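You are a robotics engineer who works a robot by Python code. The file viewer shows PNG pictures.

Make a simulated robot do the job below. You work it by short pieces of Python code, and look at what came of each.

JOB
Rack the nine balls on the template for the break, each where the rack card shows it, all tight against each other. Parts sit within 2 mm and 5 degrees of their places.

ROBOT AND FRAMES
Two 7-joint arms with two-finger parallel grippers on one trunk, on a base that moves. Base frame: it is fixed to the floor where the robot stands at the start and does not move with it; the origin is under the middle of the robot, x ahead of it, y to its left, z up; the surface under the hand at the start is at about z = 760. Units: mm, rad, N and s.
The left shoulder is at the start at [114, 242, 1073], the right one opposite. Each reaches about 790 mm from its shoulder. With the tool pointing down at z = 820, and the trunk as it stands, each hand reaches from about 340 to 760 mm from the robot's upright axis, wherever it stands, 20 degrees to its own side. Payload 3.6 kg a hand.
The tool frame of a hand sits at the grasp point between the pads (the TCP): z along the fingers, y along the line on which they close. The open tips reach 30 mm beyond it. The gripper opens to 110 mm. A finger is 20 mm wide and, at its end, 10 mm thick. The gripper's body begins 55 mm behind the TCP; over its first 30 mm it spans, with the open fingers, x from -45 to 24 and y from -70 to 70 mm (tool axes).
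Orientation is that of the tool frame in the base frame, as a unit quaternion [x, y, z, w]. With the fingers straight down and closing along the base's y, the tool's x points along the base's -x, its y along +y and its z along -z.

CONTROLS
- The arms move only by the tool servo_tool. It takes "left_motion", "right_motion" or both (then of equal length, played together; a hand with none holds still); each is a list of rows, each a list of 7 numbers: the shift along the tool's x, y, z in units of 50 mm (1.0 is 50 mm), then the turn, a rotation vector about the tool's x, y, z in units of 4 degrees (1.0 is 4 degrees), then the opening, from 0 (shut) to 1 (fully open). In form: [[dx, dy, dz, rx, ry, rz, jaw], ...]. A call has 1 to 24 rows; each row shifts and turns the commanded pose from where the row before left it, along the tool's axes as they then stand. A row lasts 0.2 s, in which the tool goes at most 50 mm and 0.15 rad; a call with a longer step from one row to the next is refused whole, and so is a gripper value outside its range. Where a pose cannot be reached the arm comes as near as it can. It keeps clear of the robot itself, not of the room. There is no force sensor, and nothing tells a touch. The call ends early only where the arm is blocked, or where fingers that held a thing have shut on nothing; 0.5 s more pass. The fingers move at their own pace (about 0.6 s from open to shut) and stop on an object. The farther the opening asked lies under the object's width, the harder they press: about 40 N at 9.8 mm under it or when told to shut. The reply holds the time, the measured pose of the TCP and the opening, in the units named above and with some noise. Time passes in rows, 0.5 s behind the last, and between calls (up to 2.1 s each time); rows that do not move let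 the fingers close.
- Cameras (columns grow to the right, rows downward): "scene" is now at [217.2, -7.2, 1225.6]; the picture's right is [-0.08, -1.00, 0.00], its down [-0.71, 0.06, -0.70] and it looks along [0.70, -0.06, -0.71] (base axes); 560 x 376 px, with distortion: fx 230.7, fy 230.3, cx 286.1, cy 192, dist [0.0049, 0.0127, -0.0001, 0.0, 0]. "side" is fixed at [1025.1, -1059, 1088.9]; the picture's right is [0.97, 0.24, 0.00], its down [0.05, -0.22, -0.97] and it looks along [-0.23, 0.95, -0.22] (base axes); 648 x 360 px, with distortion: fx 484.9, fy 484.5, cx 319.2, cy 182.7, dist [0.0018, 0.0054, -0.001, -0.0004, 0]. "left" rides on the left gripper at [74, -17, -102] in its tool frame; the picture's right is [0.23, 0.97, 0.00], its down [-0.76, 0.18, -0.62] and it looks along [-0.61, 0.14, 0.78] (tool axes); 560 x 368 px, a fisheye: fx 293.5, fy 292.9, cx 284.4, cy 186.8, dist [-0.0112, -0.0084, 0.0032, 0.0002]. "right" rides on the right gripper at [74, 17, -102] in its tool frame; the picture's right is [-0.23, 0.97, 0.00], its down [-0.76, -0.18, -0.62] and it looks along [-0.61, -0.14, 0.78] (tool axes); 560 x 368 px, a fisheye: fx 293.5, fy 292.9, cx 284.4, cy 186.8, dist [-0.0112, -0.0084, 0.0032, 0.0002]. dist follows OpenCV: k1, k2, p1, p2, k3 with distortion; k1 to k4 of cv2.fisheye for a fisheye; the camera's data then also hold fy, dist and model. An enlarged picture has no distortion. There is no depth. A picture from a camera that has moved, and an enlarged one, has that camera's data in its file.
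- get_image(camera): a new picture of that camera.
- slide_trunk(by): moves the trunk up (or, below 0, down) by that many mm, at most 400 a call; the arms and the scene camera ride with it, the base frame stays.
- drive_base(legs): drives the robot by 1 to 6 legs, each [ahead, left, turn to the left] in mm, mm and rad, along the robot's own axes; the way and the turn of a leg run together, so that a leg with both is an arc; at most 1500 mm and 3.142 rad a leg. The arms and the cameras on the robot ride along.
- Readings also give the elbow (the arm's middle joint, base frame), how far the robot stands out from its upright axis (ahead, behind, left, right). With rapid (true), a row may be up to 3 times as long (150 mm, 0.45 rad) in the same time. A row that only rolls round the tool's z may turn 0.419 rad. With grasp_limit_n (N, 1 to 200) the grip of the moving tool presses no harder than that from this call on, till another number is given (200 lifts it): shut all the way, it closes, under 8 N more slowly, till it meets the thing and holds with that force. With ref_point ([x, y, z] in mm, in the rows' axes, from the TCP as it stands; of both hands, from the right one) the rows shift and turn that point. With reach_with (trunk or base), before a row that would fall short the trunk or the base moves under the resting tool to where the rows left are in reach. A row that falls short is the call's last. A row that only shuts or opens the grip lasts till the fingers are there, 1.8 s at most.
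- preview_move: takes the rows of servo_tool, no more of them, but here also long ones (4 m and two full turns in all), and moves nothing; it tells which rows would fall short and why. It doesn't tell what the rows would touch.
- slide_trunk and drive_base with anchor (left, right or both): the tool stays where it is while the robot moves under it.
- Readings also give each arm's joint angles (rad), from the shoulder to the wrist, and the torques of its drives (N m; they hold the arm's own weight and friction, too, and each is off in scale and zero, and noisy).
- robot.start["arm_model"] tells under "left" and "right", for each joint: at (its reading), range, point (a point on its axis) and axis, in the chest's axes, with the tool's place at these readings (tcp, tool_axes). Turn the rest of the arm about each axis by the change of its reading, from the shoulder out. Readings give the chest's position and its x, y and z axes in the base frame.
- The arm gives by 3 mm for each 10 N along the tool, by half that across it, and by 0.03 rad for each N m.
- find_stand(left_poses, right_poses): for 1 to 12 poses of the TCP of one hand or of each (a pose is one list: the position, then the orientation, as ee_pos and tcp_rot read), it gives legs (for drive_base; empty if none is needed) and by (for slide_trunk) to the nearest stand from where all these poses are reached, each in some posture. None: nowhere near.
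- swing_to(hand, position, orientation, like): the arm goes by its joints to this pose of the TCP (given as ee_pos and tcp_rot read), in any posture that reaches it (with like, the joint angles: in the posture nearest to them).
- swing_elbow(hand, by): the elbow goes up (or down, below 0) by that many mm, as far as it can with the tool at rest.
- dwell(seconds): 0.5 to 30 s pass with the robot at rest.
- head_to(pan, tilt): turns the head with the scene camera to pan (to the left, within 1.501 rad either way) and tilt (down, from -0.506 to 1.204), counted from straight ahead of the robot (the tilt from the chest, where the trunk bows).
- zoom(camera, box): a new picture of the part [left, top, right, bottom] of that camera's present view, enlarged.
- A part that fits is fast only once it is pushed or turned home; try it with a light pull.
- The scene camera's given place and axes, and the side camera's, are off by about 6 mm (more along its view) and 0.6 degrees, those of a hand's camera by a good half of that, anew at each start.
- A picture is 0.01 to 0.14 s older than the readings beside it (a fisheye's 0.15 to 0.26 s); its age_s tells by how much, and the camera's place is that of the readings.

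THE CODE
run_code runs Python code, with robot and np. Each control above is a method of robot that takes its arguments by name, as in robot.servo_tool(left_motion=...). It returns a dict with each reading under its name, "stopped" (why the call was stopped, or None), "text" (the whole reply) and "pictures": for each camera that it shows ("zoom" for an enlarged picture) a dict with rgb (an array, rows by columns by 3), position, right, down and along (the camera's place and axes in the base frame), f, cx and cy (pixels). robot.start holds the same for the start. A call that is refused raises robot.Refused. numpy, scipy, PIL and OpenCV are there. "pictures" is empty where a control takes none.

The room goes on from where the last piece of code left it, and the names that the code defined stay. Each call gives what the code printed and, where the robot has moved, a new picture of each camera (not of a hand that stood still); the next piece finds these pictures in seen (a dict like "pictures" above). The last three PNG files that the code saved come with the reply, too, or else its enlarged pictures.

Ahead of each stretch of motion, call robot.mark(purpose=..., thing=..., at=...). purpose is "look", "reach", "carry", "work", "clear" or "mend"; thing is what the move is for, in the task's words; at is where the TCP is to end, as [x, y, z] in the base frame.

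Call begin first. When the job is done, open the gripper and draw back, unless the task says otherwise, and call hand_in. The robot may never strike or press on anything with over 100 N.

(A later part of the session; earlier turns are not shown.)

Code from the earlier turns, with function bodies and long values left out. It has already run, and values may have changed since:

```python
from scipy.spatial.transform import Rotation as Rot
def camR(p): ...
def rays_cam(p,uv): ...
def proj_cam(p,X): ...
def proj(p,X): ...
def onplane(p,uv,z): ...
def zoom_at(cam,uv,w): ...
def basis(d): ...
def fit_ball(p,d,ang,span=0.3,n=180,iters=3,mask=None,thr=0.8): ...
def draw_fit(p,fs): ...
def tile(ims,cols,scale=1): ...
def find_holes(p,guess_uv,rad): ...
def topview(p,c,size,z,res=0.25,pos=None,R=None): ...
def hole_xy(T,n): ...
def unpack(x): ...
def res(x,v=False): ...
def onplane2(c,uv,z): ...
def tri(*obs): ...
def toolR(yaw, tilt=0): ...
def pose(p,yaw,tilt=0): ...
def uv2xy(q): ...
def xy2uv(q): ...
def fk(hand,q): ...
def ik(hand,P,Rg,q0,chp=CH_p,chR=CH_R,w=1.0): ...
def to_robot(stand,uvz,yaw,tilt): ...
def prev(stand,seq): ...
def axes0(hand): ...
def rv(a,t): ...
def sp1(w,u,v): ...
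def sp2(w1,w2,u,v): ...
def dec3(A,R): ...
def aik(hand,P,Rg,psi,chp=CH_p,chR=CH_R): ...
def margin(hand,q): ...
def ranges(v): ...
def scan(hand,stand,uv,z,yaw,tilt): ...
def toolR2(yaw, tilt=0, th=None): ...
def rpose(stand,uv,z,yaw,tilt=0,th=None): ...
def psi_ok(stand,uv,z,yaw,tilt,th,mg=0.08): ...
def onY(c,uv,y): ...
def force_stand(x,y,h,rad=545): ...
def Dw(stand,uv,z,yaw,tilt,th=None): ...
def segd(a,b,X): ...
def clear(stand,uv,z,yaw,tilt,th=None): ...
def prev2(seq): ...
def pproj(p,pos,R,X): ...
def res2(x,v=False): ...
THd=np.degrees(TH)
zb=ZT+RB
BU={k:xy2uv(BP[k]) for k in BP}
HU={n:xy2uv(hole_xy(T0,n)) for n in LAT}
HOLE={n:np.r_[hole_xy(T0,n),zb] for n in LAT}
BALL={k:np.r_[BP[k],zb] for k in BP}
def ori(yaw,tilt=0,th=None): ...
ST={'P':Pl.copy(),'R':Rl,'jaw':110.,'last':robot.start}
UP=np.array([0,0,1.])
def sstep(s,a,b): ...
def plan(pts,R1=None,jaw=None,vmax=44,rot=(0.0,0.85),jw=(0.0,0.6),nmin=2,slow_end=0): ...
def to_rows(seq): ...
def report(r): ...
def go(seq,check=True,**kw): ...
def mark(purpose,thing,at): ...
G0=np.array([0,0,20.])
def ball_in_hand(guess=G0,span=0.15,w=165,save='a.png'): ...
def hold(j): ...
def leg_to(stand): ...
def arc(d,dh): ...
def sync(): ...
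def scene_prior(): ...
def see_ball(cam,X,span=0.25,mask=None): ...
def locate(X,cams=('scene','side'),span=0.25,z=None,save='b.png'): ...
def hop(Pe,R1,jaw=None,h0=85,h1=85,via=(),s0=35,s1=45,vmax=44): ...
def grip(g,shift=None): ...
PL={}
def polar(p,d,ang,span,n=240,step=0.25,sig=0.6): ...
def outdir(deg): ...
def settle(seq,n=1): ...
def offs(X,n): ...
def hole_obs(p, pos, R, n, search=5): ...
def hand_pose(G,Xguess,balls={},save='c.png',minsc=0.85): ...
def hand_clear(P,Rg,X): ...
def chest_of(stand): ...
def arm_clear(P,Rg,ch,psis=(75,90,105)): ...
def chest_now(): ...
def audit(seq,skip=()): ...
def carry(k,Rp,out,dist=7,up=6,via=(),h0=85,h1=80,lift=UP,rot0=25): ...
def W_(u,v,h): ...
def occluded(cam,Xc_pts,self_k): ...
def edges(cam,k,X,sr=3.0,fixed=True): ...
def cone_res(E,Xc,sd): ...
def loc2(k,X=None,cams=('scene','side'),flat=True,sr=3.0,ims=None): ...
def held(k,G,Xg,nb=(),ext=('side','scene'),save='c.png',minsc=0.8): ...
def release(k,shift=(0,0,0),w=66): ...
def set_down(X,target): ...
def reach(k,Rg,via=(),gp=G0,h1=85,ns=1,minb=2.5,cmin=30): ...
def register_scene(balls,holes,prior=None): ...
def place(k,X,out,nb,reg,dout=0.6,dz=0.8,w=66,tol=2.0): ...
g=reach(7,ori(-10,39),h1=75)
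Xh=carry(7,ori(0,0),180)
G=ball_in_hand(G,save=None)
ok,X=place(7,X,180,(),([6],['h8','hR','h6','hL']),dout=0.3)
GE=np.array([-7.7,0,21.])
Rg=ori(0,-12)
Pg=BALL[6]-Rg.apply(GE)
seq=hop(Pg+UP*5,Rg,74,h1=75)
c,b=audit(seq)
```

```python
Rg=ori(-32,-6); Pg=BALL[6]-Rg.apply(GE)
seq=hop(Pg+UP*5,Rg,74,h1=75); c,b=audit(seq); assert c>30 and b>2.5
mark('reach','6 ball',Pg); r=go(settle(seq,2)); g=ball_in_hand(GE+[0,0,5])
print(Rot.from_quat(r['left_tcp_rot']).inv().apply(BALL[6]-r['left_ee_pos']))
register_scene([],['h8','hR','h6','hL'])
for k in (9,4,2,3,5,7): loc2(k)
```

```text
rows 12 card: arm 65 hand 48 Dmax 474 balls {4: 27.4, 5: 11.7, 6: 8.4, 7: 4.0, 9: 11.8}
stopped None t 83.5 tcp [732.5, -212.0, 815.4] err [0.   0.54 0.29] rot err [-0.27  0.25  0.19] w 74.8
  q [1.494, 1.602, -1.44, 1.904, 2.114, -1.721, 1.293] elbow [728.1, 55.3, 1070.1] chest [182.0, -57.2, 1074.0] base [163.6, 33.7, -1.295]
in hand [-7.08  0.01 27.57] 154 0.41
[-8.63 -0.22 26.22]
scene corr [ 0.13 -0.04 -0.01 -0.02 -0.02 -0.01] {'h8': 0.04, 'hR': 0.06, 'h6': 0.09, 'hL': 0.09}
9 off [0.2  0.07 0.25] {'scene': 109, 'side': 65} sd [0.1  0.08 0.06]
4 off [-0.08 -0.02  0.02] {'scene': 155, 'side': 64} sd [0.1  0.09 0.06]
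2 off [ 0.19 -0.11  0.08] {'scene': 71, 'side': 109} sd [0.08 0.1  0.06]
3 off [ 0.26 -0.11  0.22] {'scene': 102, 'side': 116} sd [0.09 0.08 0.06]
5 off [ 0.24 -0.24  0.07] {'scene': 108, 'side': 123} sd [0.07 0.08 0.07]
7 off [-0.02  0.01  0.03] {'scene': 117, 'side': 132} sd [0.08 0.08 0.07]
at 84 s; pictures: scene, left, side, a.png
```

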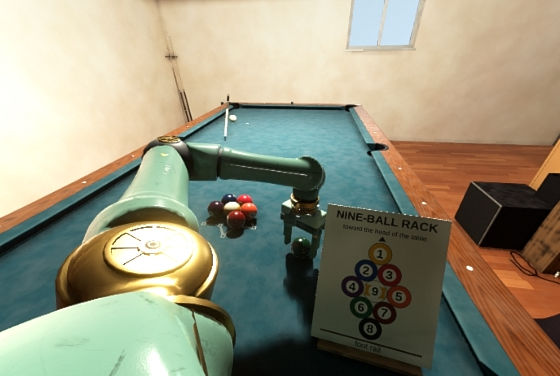

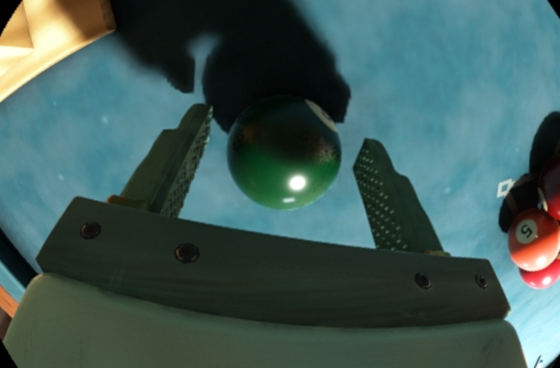

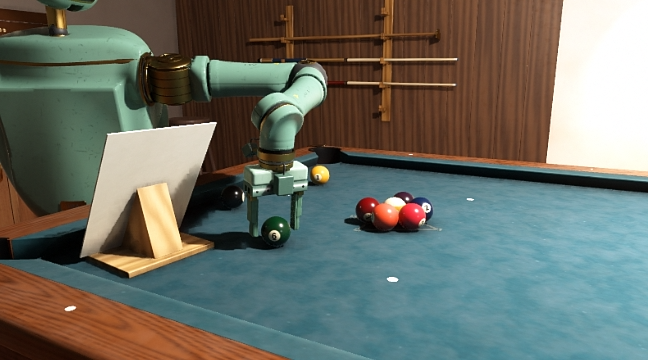

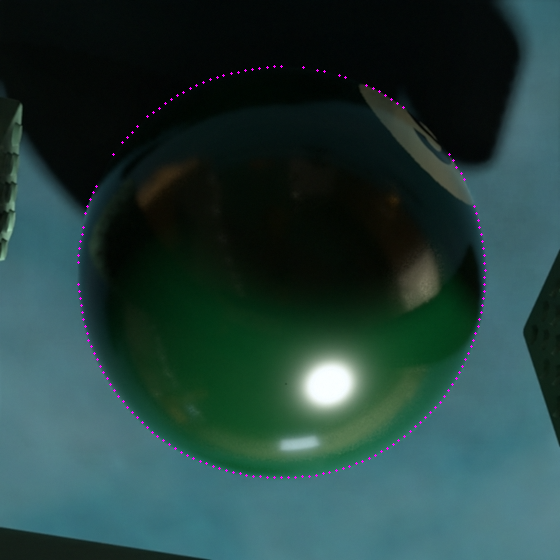

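```python
d=ST['R'].apply([0.6,0.1,6.0]); Ps=ST['P'].copy()
r=go([(Ps+d*0.6,ST['R'],68),(Ps+d,ST['R'],63),(Ps+d,ST['R'],63),(Ps+d,ST['R'],63)])
g=ball_in_hand(GE)
if -8.7<g[0]<-6.8 and abs(g[1])<1.8:
    r=go([hold(58),hold(52),hold(52)]); G=ball_in_hand(g,save='b.png')
```

```text
stopped None t 84.4 tcp [731.2, -210.7, 811.0] err [-0.54  0.87  1.79] rot err [-0.27  0.25  0.15] w 62.9
  q [1.484, 1.6, -1.449, 1.904, 2.1, -1.702, 1.285] elbow [728.1, 55.3, 1070.1] chest [182.0, -57.1, 1074.0] base [163.6, 33.7, -1.295]
in hand [-6.73  0.05 22.06] 155 0.38
at 84 s; pictures: scene, left, side, a.png
```

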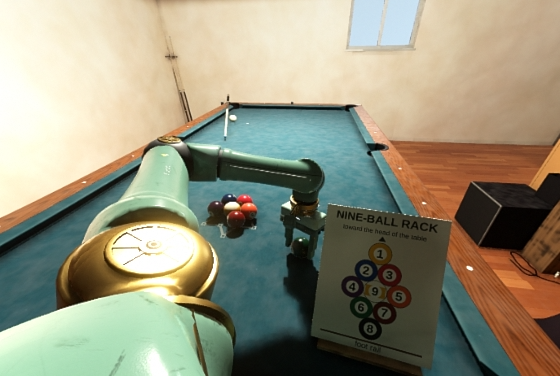

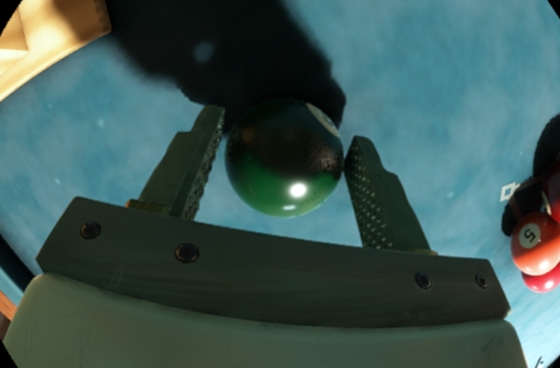

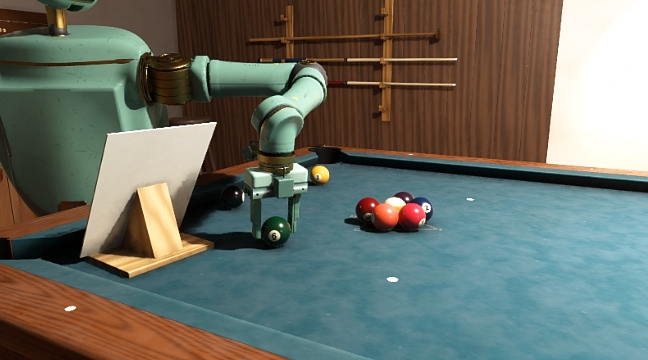

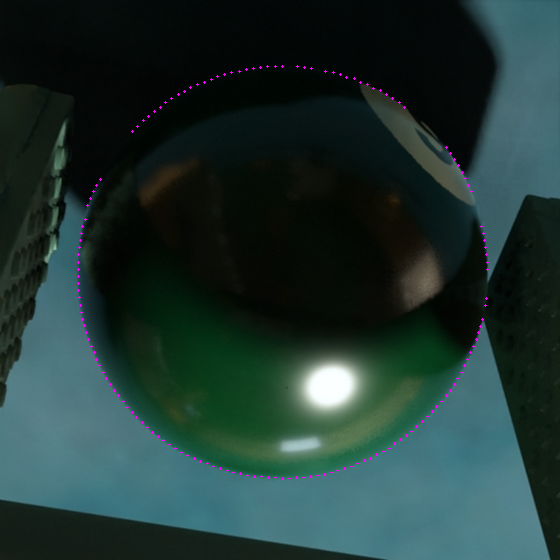

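```python
Pn=ST['P']+ST['R'].apply([1.1,0,0.5])
r=go([(Pn,ST['R'],j) for j in (63,58,52,52)]); G=ball_in_hand(GE)
```

```text
stopped None t 85.5 tcp [730.2, -211.1, 809.7] err [-0.77 -0.37  0.87] rot err [-0.16  0.2   0.19] w 56.2
  q [1.482, 1.602, -1.449, 1.909, 2.098, -1.698, 1.288] elbow [728.0, 58.4, 1066.5] chest [181.9, -57.1, 1074.0] base [163.6, 33.7, -1.295]
in hand [-8.61 -0.12 20.92] 158 0.39
at 86 s; pictures: scene, left, side, a.png
```

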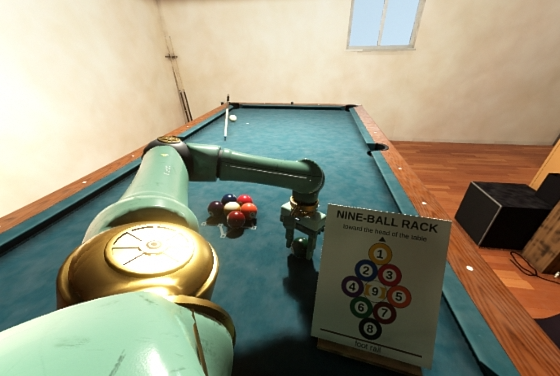

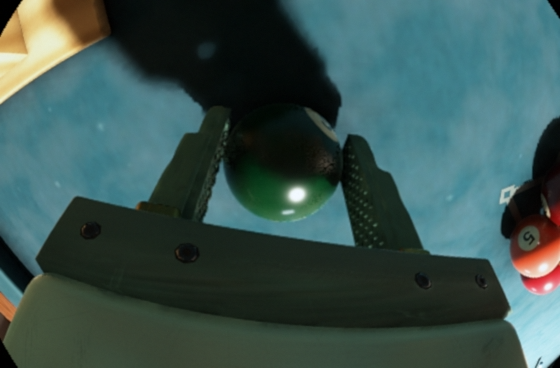

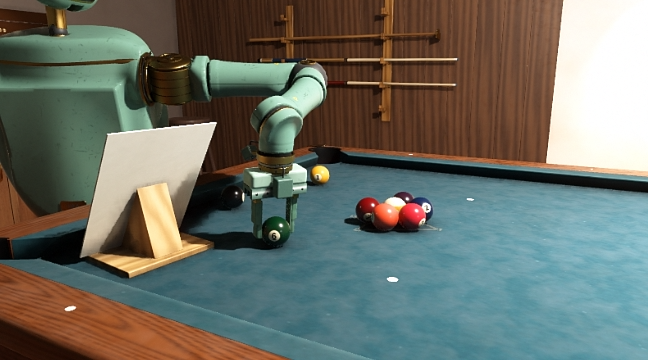

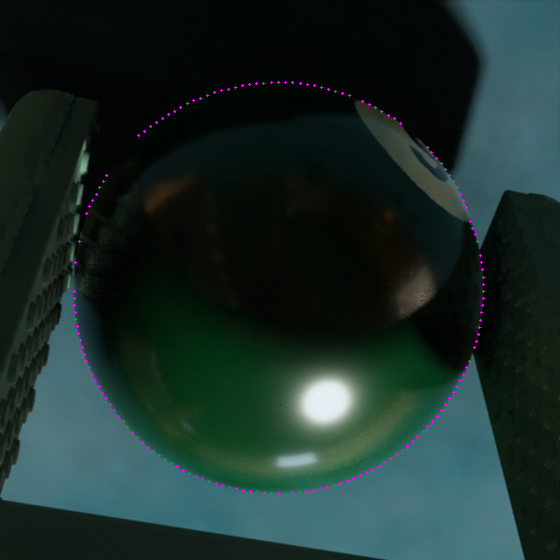

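```python
Rp=ori(-30,0); o=outdir(150); Pf=HOLE['h6']-Rp.apply(G); Pe=Pf+o*9+UP*5; Ps=ST['P']
seq=plan([Ps+UP*22,W_(770,230,25)-Rp.apply(G),Pf+o*62+UP*18,Pe],Rp,vmax=36); c,b=audit(seq,skip=(6,)); assert c>30 and b>3.5
mark('carry','6 ball',Pf); r=go(settle(seq,2)); Xh=HOLE['h6']+o*9+UP*5
G=ball_in_hand(G); register_scene([],['h8','hR','hL'])
X=held(6,G,Xh,nb=(7,4))
```

```text
rows 13 card: arm 65 hand 59 Dmax 479 balls {4: 5.2, 7: 5.2, 9: 9.2}
stopped None t 88.6 tcp [892.9, 34.1, 815.0] err [ 0.25 -0.05  0.65] rot err [ 0.03  0.36 -0.14] w 56.2
  q [1.765, 2.089, -1.752, 1.506, 2.1, -1.588, 0.375] elbow [660.8, 193.1, 1072.8] chest [182.1, -56.9, 1074.1] base [163.6, 33.7, -1.295]
in hand [-8.45 -0.17 20.41] 159 0.25
scene corr [ 0.2  -0.03 -0.06 -0.   -0.01 -0.03] {'hR': 0.04, 'hL': 0.04}
held 6 off [-6.49  3.95  6.28] {'pr': 1.1, 'hL': 1.0, 7: 1.4, 'side': 1.4, 'scene': 1.8} sd [0.1  0.1  0.11]
at 89 s; pictures: scene, left, side, a.png, c.png
```

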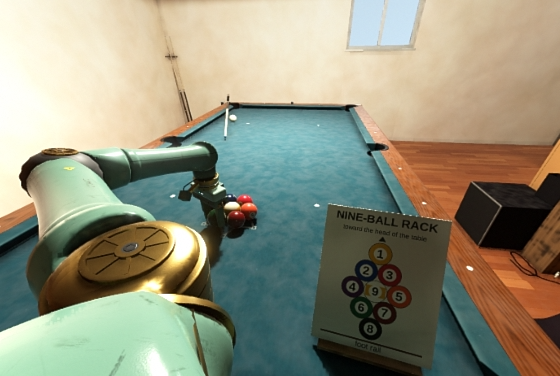

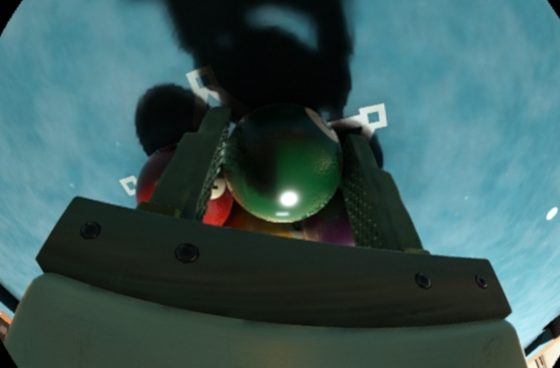

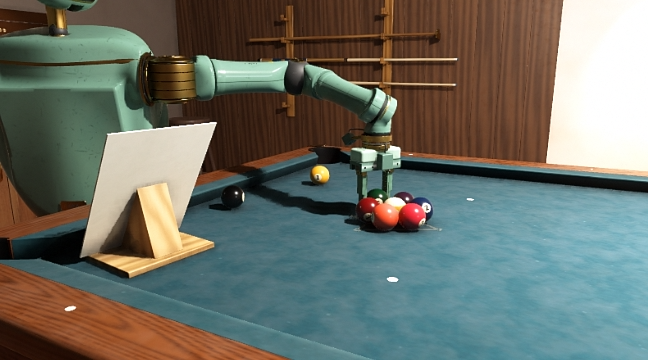

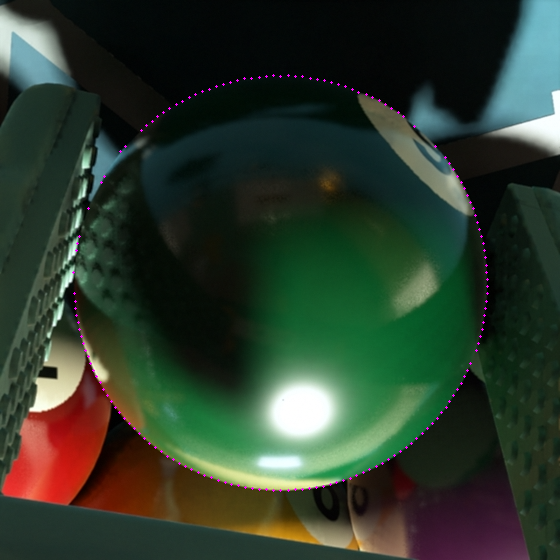

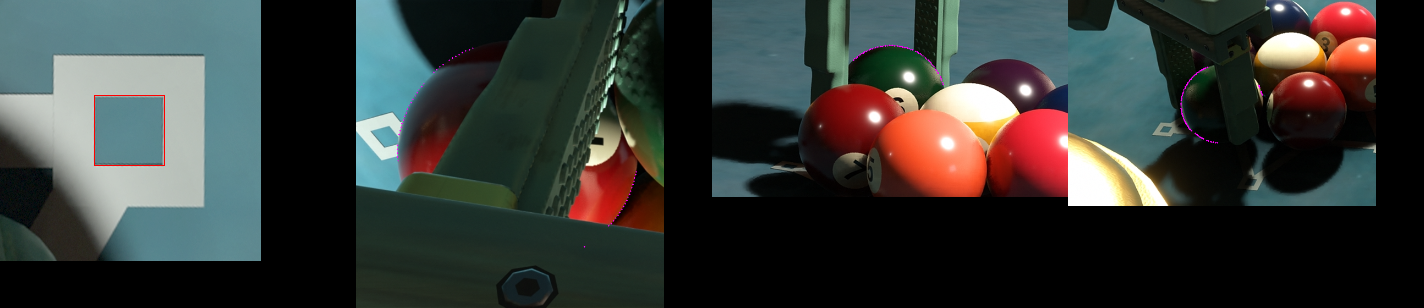

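```python
Tg=HOLE['h6']+o*1.3+UP*0.7
set_down(X,Tg); G=ball_in_hand(G); register_scene([],['h8','hR','hL']); X=held(6,G,Tg,nb=(7,))
e=X-HOLE['h6']; print('out',e@o,'across',e@outdir(60))
for k in (9,4,7): loc2(k)
```

```text
stopped None t 89.9 tcp [896.4, 29.9, 809.9] err [-0.54  0.37  1.13] rot err [ 0.03  0.36 -0.04] w 56.2
  q [1.794, 2.073, -1.773, 1.485, 2.091, -1.592, 0.374] elbow [665.0, 190.6, 1067.7] chest [183.8, -57.2, 1073.7] base [163.6, 33.7, -1.295]
in hand [-8.48 -0.18 20.48] 158 0.2
scene corr [ 0.12 -0.1   0.01 -0.02 -0.01 -0.02] {'hR': 0.01, 'hL': 0.02}
held 6 off [-1.85  1.64  0.89] {'pr': 1.1, 'hL': 0.5, 7: 1.6, 'side': 1.2, 'scene': 1.7} sd [0.09 0.1  0.1 ]
out 2.4242954553819303 across 0.4932311752924998
9 off [ 0.18 -0.19  0.27] {'scene': 42, 'side': 65} sd [0.1  0.11 0.06]
4 off [-0.1   0.44  0.01] {'side': 64} sd [0.12 0.68 0.15]
7 off [-0.09 -0.5   0.16] {'scene': 110, 'side': 84} sd [0.08 0.09 0.07]
at 90 s; pictures: scene, left, side, a.png, c.png
```

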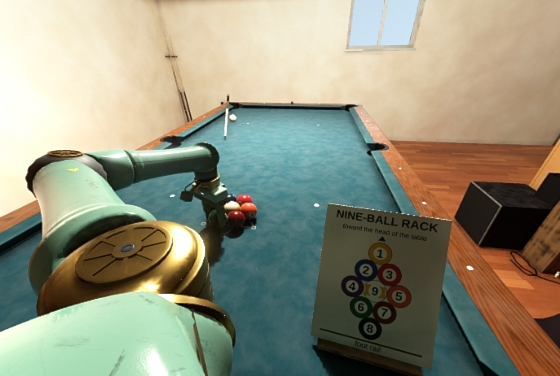

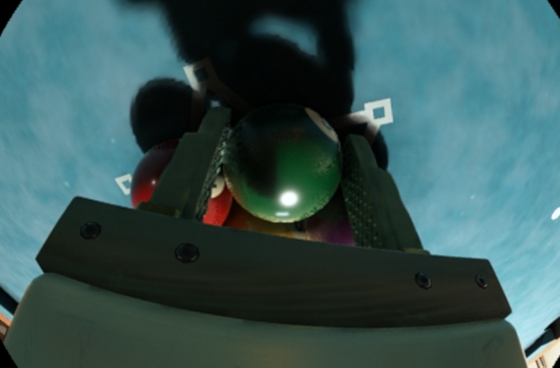

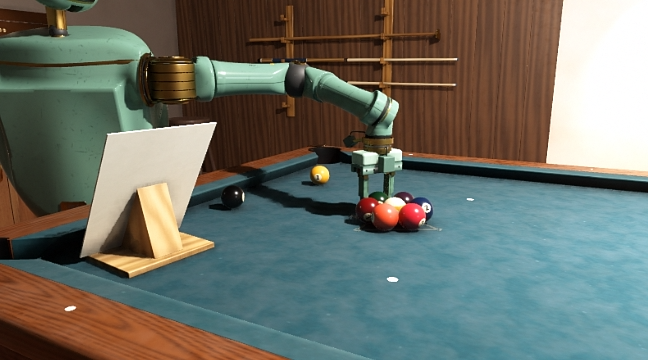

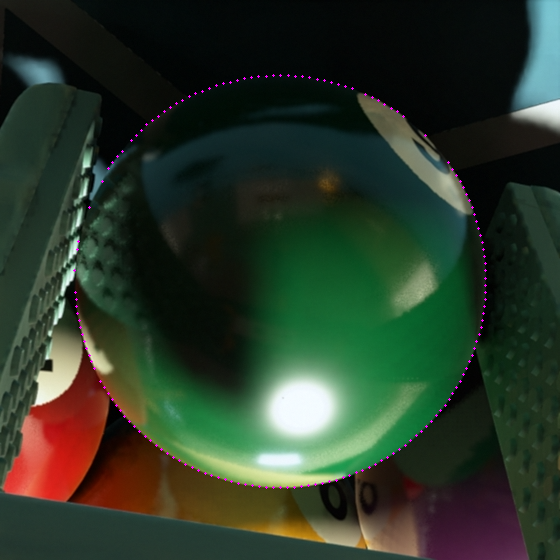

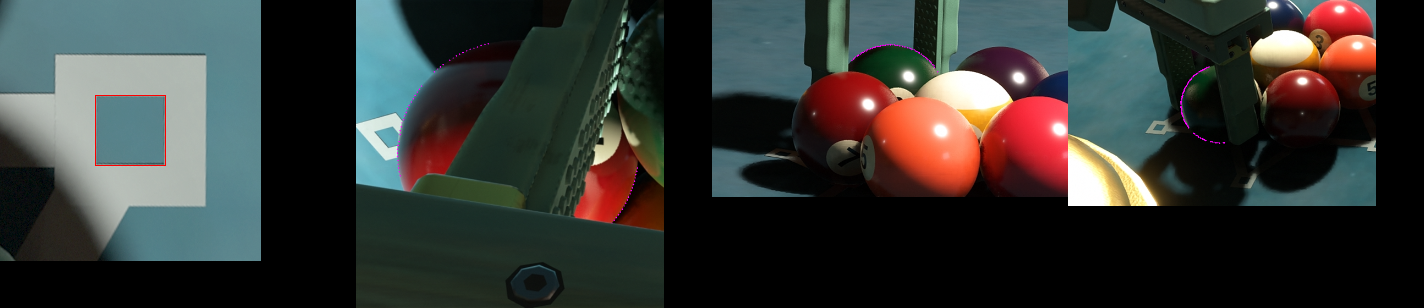

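```python
r=release(6,-o*1.1-outdir(60)*0.2-UP*0.4,w=61)
g=ball_in_hand(G); register_scene([],['h8','hR','hL']); X=held(6,g,HOLE['h6'].copy(),nb=())
ims=[]
for k in (9,4,7,5): loc2(k,ims=ims)
```

```text
stopped None t 91.0 tcp [898.2, 27.5, 809.8] err [ 0.63 -1.11  1.43] rot err [ 0.03  0.36 -0.14] w 60.9
  q [1.794, 2.066, -1.775, 1.478, 2.093, -1.59, 0.374] elbow [664.9, 187.0, 1066.0] chest [183.6, -57.2, 1073.7] base [163.6, 33.7, -1.295]
in hand [-9.    0.41 19.96] 170 0.23
scene corr [ 0.1  -0.22 -0.15 -0.02 -0.02 -0.  ] {'h8': 0.51, 'hR': 0.12, 'hL': 0.09}
held 6 off [-0.18  0.09  0.08] {'pr': 0.4, 'hL': 1.6, 'h8': 1.7, 'side': 1.3, 'scene': 2.2} sd [0.11 0.09 0.1 ]
9 off [ 0.22 -0.2   0.25] {'scene': 39, 'side': 64} sd [0.11 0.11 0.06]
4 off [0.06 0.42 0.  ] {'side': 64} sd [0.12 0.68 0.15]
7 off [-0.1  -0.53  0.2 ] {'scene': 121, 'side': 84} sd [0.08 0.09 0.07]
5 off [ 0.16 -0.18  0.11] {'scene': 117, 'side': 137} sd [0.08 0.08 0.07]
at 91 s; pictures: scene, left, side, a.png, c.png
```

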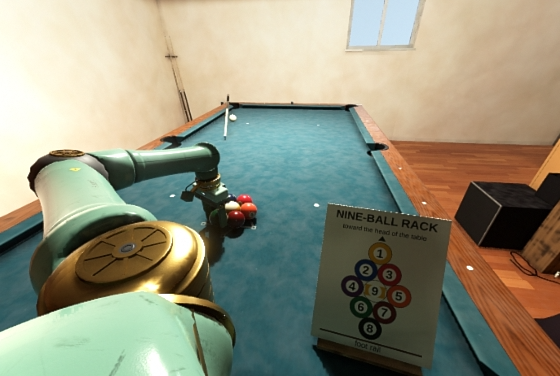

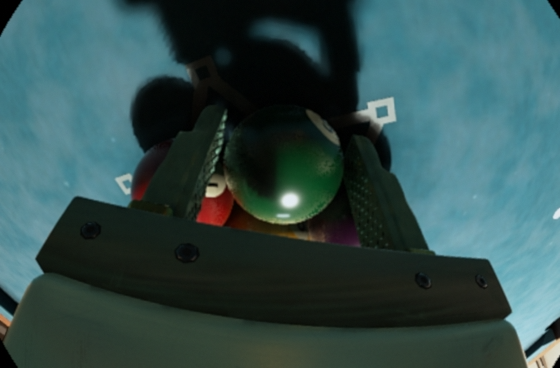

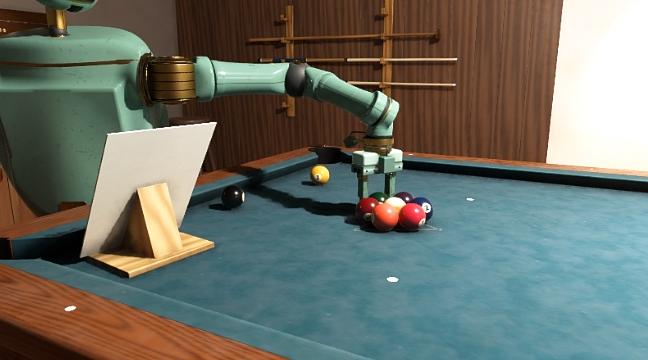

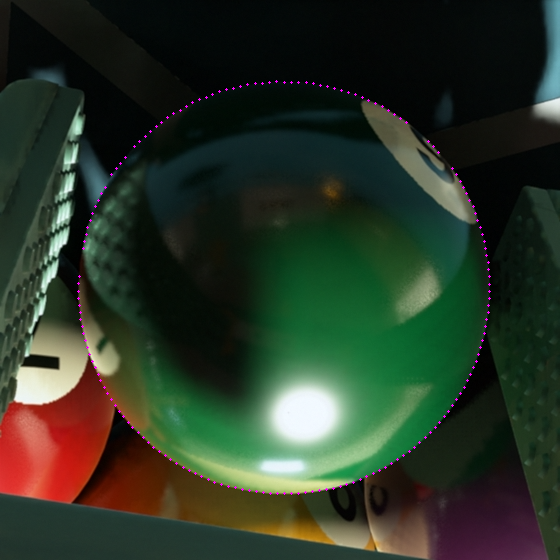

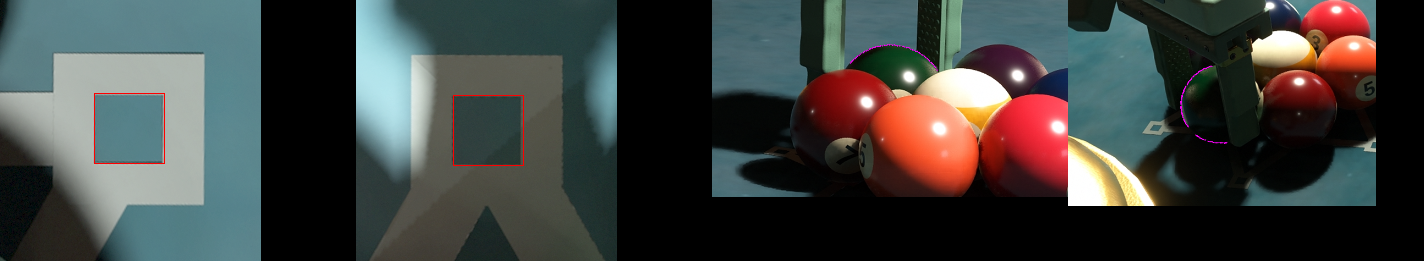

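```python
ST['P']=X-ST['R'].apply(g); PL[6]=HOLE['h6'].copy()
SC=(131,290,-49)
for n,a in {'mid':((770,270),zb+80,-35,-5),'b8':(BU[8],zb,-40,-15),'h8':(HU['h8'],zb,0,0),'b1':(BU[1],zb,10,-20),'h1':(HU['h1'],zb,0,20),'h1b':(HU['h1']+[12,0],zb+30,0,20)}.items(): print(n,round(Dw(SC,*a)),ranges(psi_ok(SC,*a,None)))
Ps=ST['P']; Rm=ori(-35,-5); Pm=W_(770,270,80)-Rm.apply(G0)
seq=plan([Ps+o*12+UP*5,Ps+o*45+UP*40,Pm],Rm,78,rot=(0.4,1),jw=(0.4,1),vmax=30); audit(seq)
mark('clear','6 ball',Pm); r=go(seq)
register_scene([],['h8','hR','hL'])
for k in (9,4,2,3,5,7,6): loc2(k)
```

```text
mid 411 30..50,90..110
b8 315 60..120
h8 454 30..30,70..120
b1 315 30..100
h1 577 50..120
h1b 585 50..120
rows 7 card: arm 263 hand 269 Dmax 479 balls {4: 2.1, 6: 1.5, 7: 1.8, 9: 36.7}
stopped None t 92.9 tcp [814.3, 53.8, 889.4] err [-0.96  0.8   1.05] rot err [-0.19  0.04 -0.11] w 77.7
  q [1.578, 2.314, -1.484, 1.852, 2.283, -1.819, 0.52] elbow [612.0, 234.4, 1115.1] chest [183.6, -57.4, 1073.5] base [163.6, 33.7, -1.295]
scene corr [ 0.08 -0.08  0.05 -0.02 -0.02 -0.  ] {'h8': 0.03, 'hR': 0.03}
9 off [ 0.26 -0.01  0.28] {'scene': 92, 'side': 64} sd [0.1  0.09 0.06]
4 off [0.11 0.05 0.06] {'scene': 60, 'side': 64} sd [0.1  0.11 0.06]
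2 off [ 0.21 -0.01  0.07] {'scene': 73, 'side': 109} sd [0.08 0.1  0.06]
3 off [ 0.19 -0.14  0.3 ] {'scene': 101, 'side': 105} sd [0.09 0.08 0.07]
5 off [ 0.11 -0.16  0.14] {'scene': 117, 'side': 122} sd [0.08 0.08 0.07]
7 off [ 0.02 -0.22  0.04] {'scene': 137, 'side': 104} sd [0.08 0.08 0.06]
6 off [ 0.08 -0.22  0.12] {'scene': 86, 'side': 59} sd [0.1  0.1  0.06]
at 93 s; pictures: scene, left, side, 715_zoom.png, 716_zoom.png, 717_zoom.png
```

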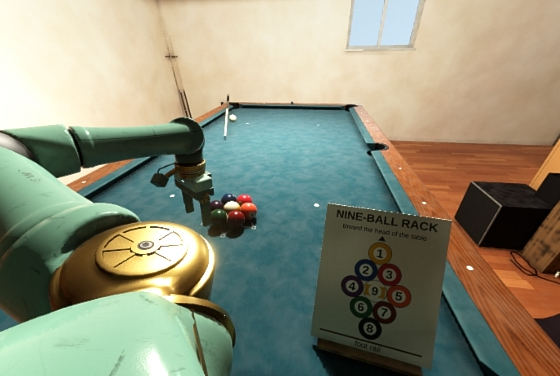

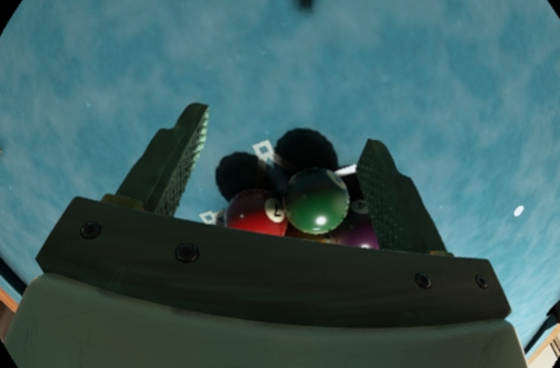

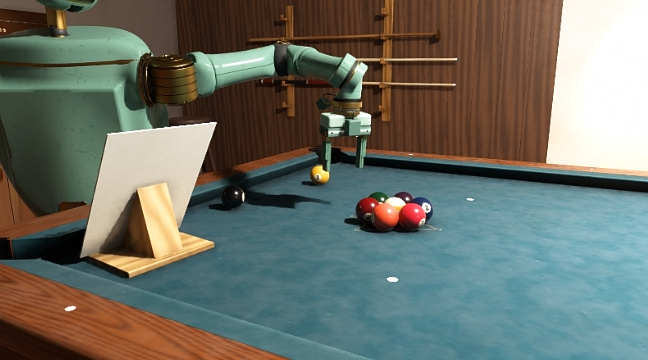

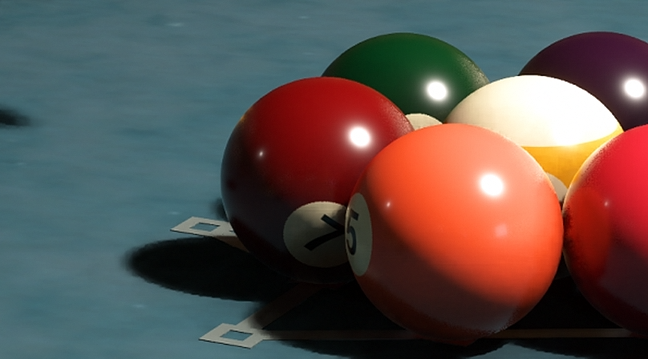

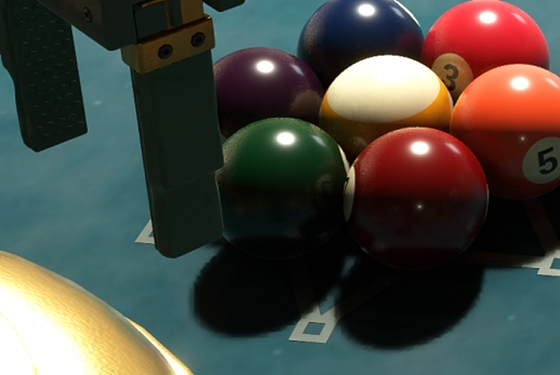

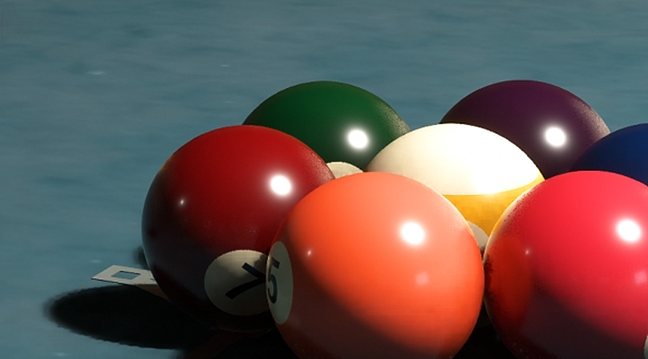

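```python
d,dh=leg_to(SC); leg=arc(d,dh); print(leg)
x,y,h=ST['last']['robot x, y, heading']
Pend=np.r_[uv2xy(SC[:2]),0]+Rot.from_euler('z',dh).apply(ST['P']-[x,y,0]); print(xy2uv(Pend))
mark('reach','1 ball',Pend)
r=robot.drive_base(legs=[leg]); ST['last']=r; print(r['text']); sync()
print(xy2uv(r['robot x, y, heading'][:2]),np.degrees(r['robot x, y, heading'][2])-THd)
```

```text
[-183.25161169404745, 112.01838311452899, 0.16919097246292214]
[712.43 584.91]
t: 94.8
left_ee_pos: [839.8, 378.9, 890.4]
left_tcp_rot: [0.346, 0.937, 0.013, -0.043]
left_gripper_width: 77.7
left_joint angles: [1.58, 2.313, -1.485, 1.848, 2.285, -1.819, 0.517]
left_joint torques: [-4.01, 3.7, 7.14, -0.81, 0.02, -0.17, -0.14]
left_elbow: [608.6, 522.0, 1118.0]
right_ee_pos: [192.3, -202.8, 1063.7]
right_tcp_rot: [0.531, 0.847, 0.001, 0.0]
right_gripper_width: 110.2
right_joint angles: [2.304, 0.867, -1.429, 2.121, -1.878, 2.29, -2.634]
right_joint torques: [11.6, -1.11, 6.17, -3.16, -0.09, -0.09, -0.1]
right_elbow: [-86.5, -238.1, 1171.6]
trunk travel left (down, up): [-186.0, 577.0]
robot x, y, heading: [197.7, 245.3, -1.116]
stands out: [459.0, 317.0, 702.0, 527.0]
chest position: [237.5, 157.8, 1070.8]
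chest axes: [[0.42, -0.8666, -0.2694], [0.9, 0.436, 0.0006], [0.117, -0.2427, 0.963]]
head pan, tilt: [1.15, 0.552]
[124.94 289.22] -48.43798412099784
at 95 s; pictures: scene, right, left, side
```

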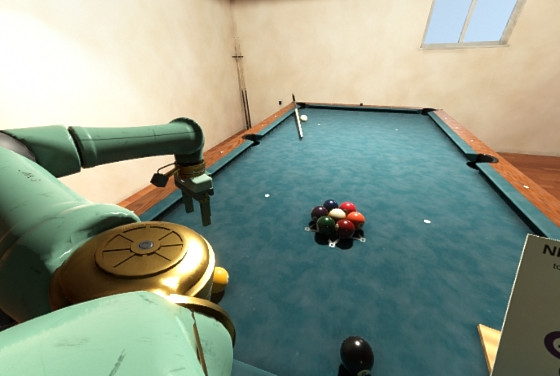

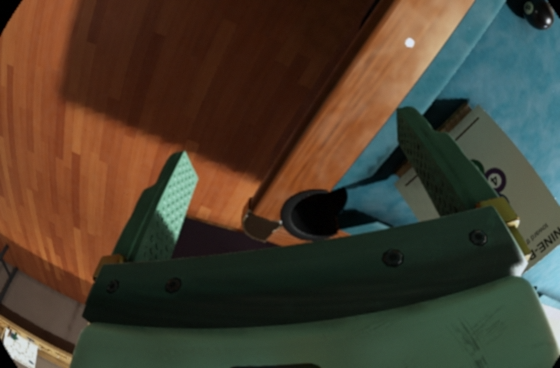

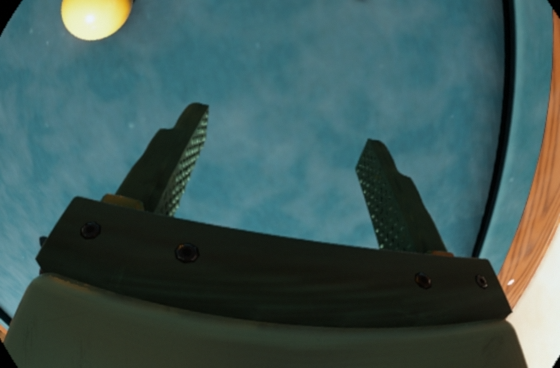

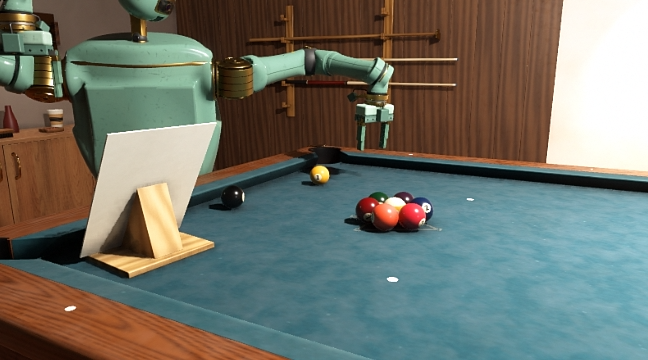

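```python
G1=np.array([2.5,0,21.]); Rg=ori(-5,-20); Pg=BALL[1]-Rg.apply(G1); ax=Rg.apply([0,0,-1])
seq=plan([Pg+ax*75,Pg+ax*22,Pg],Rg,78,rot=(0,0.6)); c,b=audit(seq)
Rp=ori(0,22); Ph=HOLE['h1']-Rp.apply(G1)
t=robot.preview_move(left_motion=to_rows(seq+[(Pg+ax*70,Rg,52),(Ph+outdir(0)*18+UP*70,Rp,52),(Ph+outdir(0)*7,Rp,52)]))['text']; print(t)
assert c>30 and b>5 and 'every row' in t
mark('reach','1 ball',Pg); r=go(settle(seq,1)); g=ball_in_hand(G1+[0,0,1])
assert abs(g[1])<5 and abs(g[0])<6.5
r=grip(g,[0,g[1]*0.8 if abs(g[1])>1.2 else 0,0]); G=ball_in_hand(G1)
```

```text
rows 9 card: arm 461 hand 457 Dmax 403 balls {1: 10.4}
every row is in reach
stopped None t 97.1 tcp [706.6, 298.3, 806.2] err [ 0.04  0.28 -1.1 ] rot err [-0.45 -0.02  0.1 ] w 77.7
  q [1.365, 2.187, -1.66, 2.234, 2.197, -1.515, 1.15] elbow [646.7, 492.9, 1133.3] chest [238.2, 159.0, 1072.2] base [197.7, 245.0, -1.116]
in hand [ 4.28 -1.26 20.62] 157 0.4
stopped None t 97.9 tcp [708.0, 297.3, 806.3] err [ 1.8   0.22 -1.  ] rot err [-0.33 -0.04  0.08] w 56.0
  q [1.365, 2.183, -1.658, 2.231, 2.197, -1.515, 1.15] elbow [646.9, 491.3, 1139.2] chest [238.1, 159.0, 1072.2] base [197.7, 245.0, -1.116]
in hand [ 4.63 -0.15 20.5 ] 153 0.3
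at 98 s; pictures: scene, left, side, a.png
```

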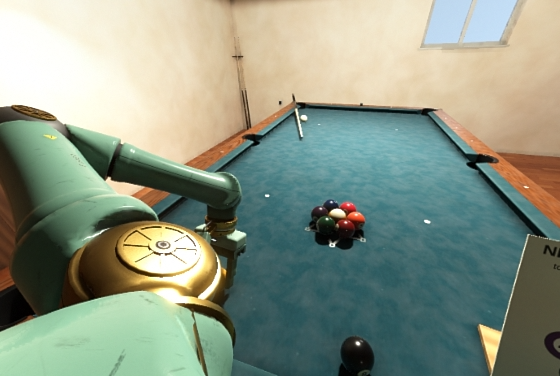

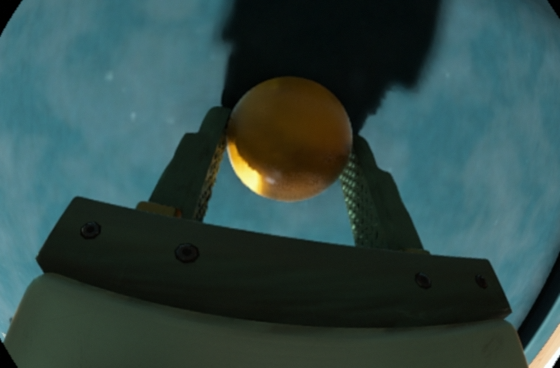

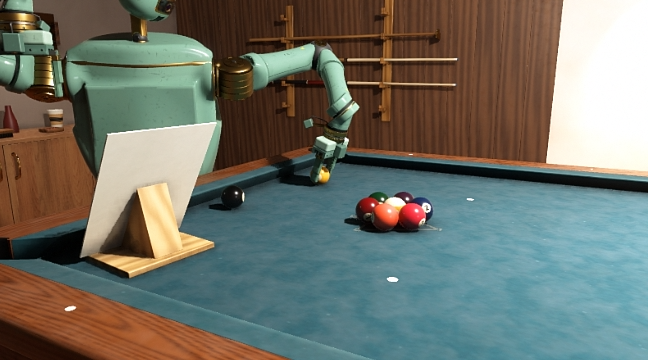

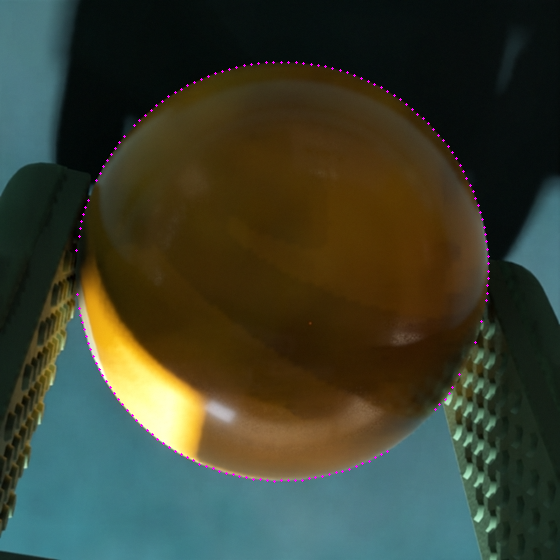

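```python
Xh=carry(1,ori(0,23),0,lift=ax,h0=70,via=[W_(960,370,105)],h1=72)
G=ball_in_hand(G,save=None); register_scene([8],['h8','hR','hL'])
X=held(1,G,Xh,nb=(2,3))
```

```text
rows 17 card: arm 341 hand 328 Dmax 587 balls {2: 6.5, 3: 6.5}
stopped None t 102.7 tcp [1045.3, -44.8, 817.8] err [1.76 1.66 2.7 ] rot err [-0.16 -0.03  0.11] w 56.0
  q [1.45, 0.927, -0.981, 0.719, 1.412, -1.464, 1.038] elbow [762.0, 174.0, 1002.7] chest [238.5, 158.7, 1072.1] base [197.8, 245.0, -1.116]
in hand [ 4.38 -0.15 20.58] 153 0.45
scene corr [ 0.72  0.47 -0.13  0.01  0.01 -0.02] {8: 0.09, 'h8': 0.46, 'hR': 0.1, 'hL': 0.39}
held 1 off [10.33  1.67  8.75] {'pr': 2.0, 'h1': 0.9, 2: 1.1, 3: 1.9, 'side': 3.4} sd [0.1  0.12 0.11]
at 103 s; pictures: scene, left, side, c.png
```

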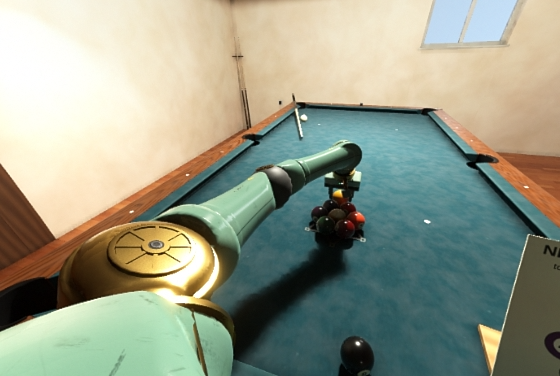

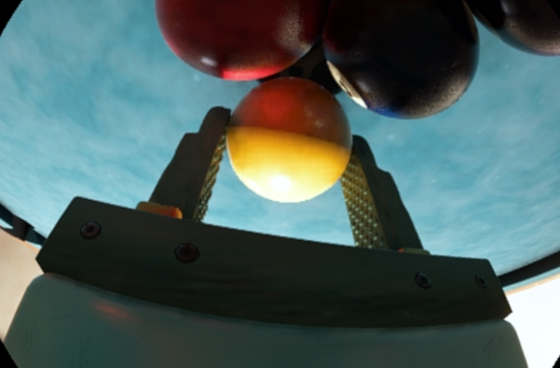

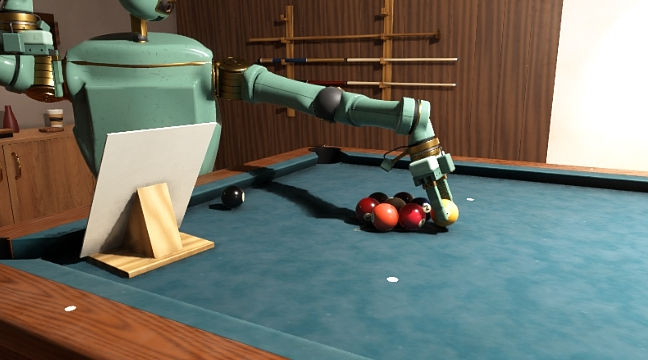

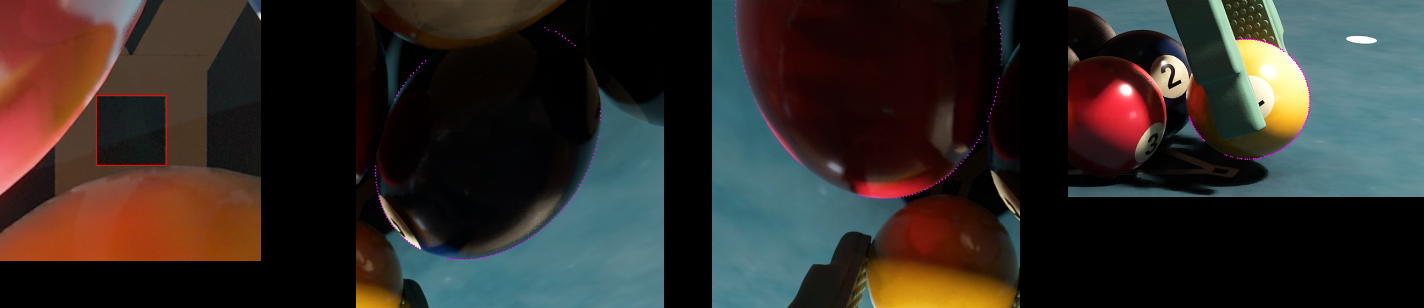

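```python
ok,X=place(1,X,0,(2,3),([8],['h8','hR','hL']),dout=1.0)
print(ok)
for k in (2,3,9): loc2(k)
```

```text
stopped None t 104.0 tcp [1036.5, -44.5, 808.6] err [2.4  1.08 1.45] rot err [-0.16 -0.03  0.11] w 56.0
  q [1.405, 0.96, -0.983, 0.81, 1.419, -1.466, 1.098] elbow [762.7, 184.8, 995.1] chest [238.5, 158.7, 1072.1] base [197.7, 245.0, -1.116]
scene corr [ 0.37  0.58 -0.04  0.   -0.01 -0.02] {8: 0.07, 'h8': 0.28, 'hR': 0.12, 'hL': 0.11}
held 1 off [0.83 0.36 0.06] {'pr': 0.9, 2: 1.0, 3: 1.6, 'side': 1.8} sd [0.11 0.14 0.12]
stopped None t 105.3 tcp [1034.1, -44.1, 809.6] err [0.58 1.56 2.45] rot err [0.07 0.17 0.26] w 66.0
  q [1.403, 0.958, -0.983, 0.812, 1.419, -1.468, 1.103] elbow [761.7, 184.3, 998.5] chest [238.3, 158.8, 1072.1] base [197.8, 245.0, -1.116]
in hand [ 3.75  0.2  20.62] 102 0.32
held 1 off [ 0.36  0.11 -0.04] {'pr': 1.2, 2: 1.2, 3: 1.0, 'side': 1.4, 'scene': 1.8} sd [0.11 0.12 0.12]
True
2 off [ 0.22 -0.35  0.12] {'scene': 64, 'side': 25} sd [0.11 0.09 0.07]
3 off [-0.19  0.45  0.02] {'scene': 25, 'side': 102} sd [0.09 0.1  0.07]
9 off [ 0.18 -0.13  0.25] {'scene': 87, 'side': 54} sd [0.1  0.09 0.06]
at 105 s; pictures: scene, left, side, a.png, c.png
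```

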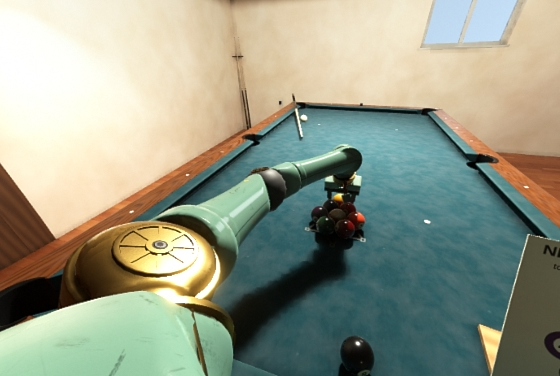

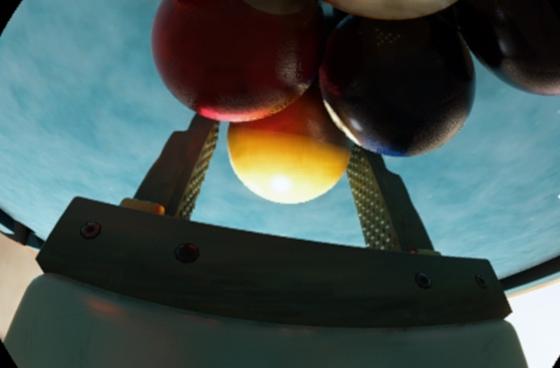

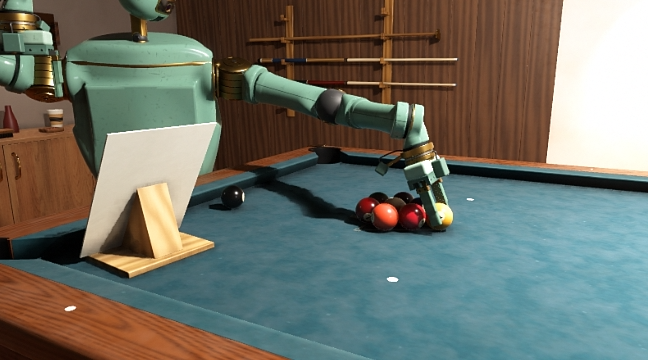

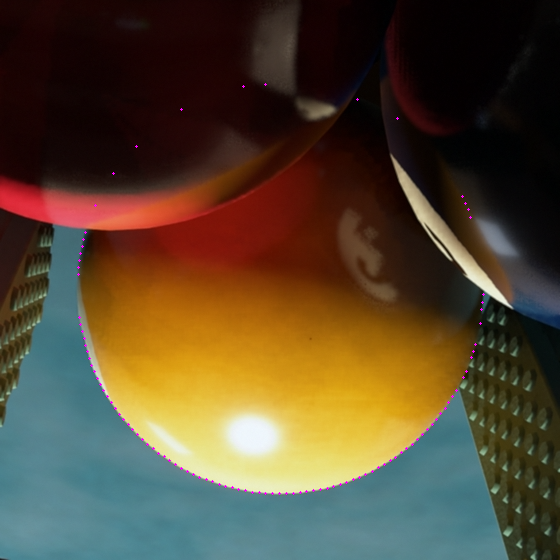

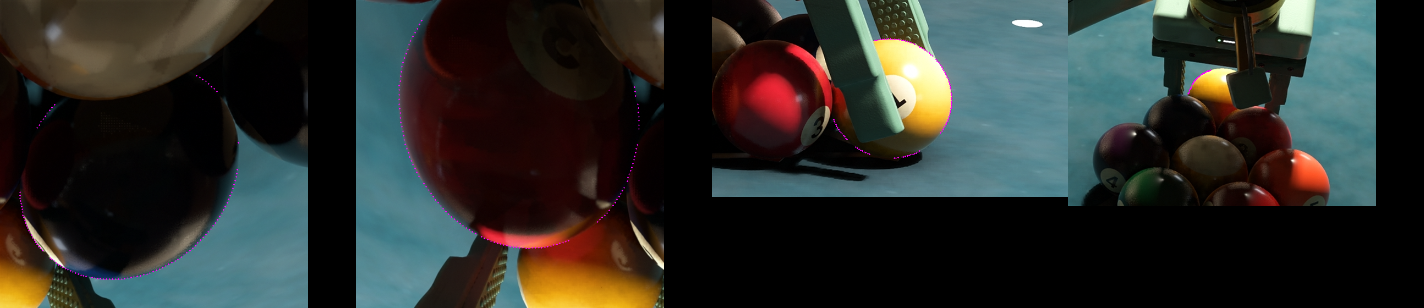

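```python
PL[1]=HOLE['h1'].copy()
Rg=ori(-30,-13); Pg=BALL[8]-Rg.apply(G0)
seq=hop(Pg,Rg,78,h0=95,h1=80,via=[W_(820,205,120)]); c,b=audit(seq); assert c>30 and b>2.5
mark('reach','8 ball',Pg); r=go(settle(seq,1)); g=ball_in_hand(G0+[0,0,1])
gt=Rot.from_quat(r['left_tcp_rot']).inv().apply(BALL[8]-r['left_ee_pos']); print(gt)
assert np.linalg.norm(gt-G0)<5.5
r=grip(g,[0,g[1]*0.8 if 1.2<abs(g[1])<5 else 0,0]); G=ball_in_hand(G0)
```

```text
rows 18 card: arm 164 hand 135 Dmax 575 balls {1: 4.3, 2: 12.1, 3: 12.2, 6: 38.6, 7: 35.9, 8: 10.4}
stopped None t 109.4 tcp [550.7, 3.7, 805.7] err [-2.05 -0.83 -2.21] rot err [-0.13 -0.13  0.17] w 76.7
  q [1.36, 1.004, -1.307, 2.272, 2.157, -1.983, 2.22] elbow [762.4, 199.8, 983.5] chest [238.2, 158.7, 1072.0] base [197.7, 245.0, -1.116]
in hand [ 0.51  2.1  18.41] 141 0.45
[-0.27  2.05 17.66]
stopped None t 110.4 tcp [551.9, 5.7, 807.4] err [-2.05 -0.01 -0.51] rot err [-0.34 -0.04  0.19] w 56.2
  q [1.361, 1.014, -1.304, 2.279, 2.162, -1.981, 2.217] elbow [761.8, 205.1, 986.6] chest [238.2, 158.7, 1072.0] base [197.8, 245.0, -1.116]
in hand [-0.12 -0.1  19.16] 138 0.36
at 110 s; pictures: scene, left, side, a.png
```

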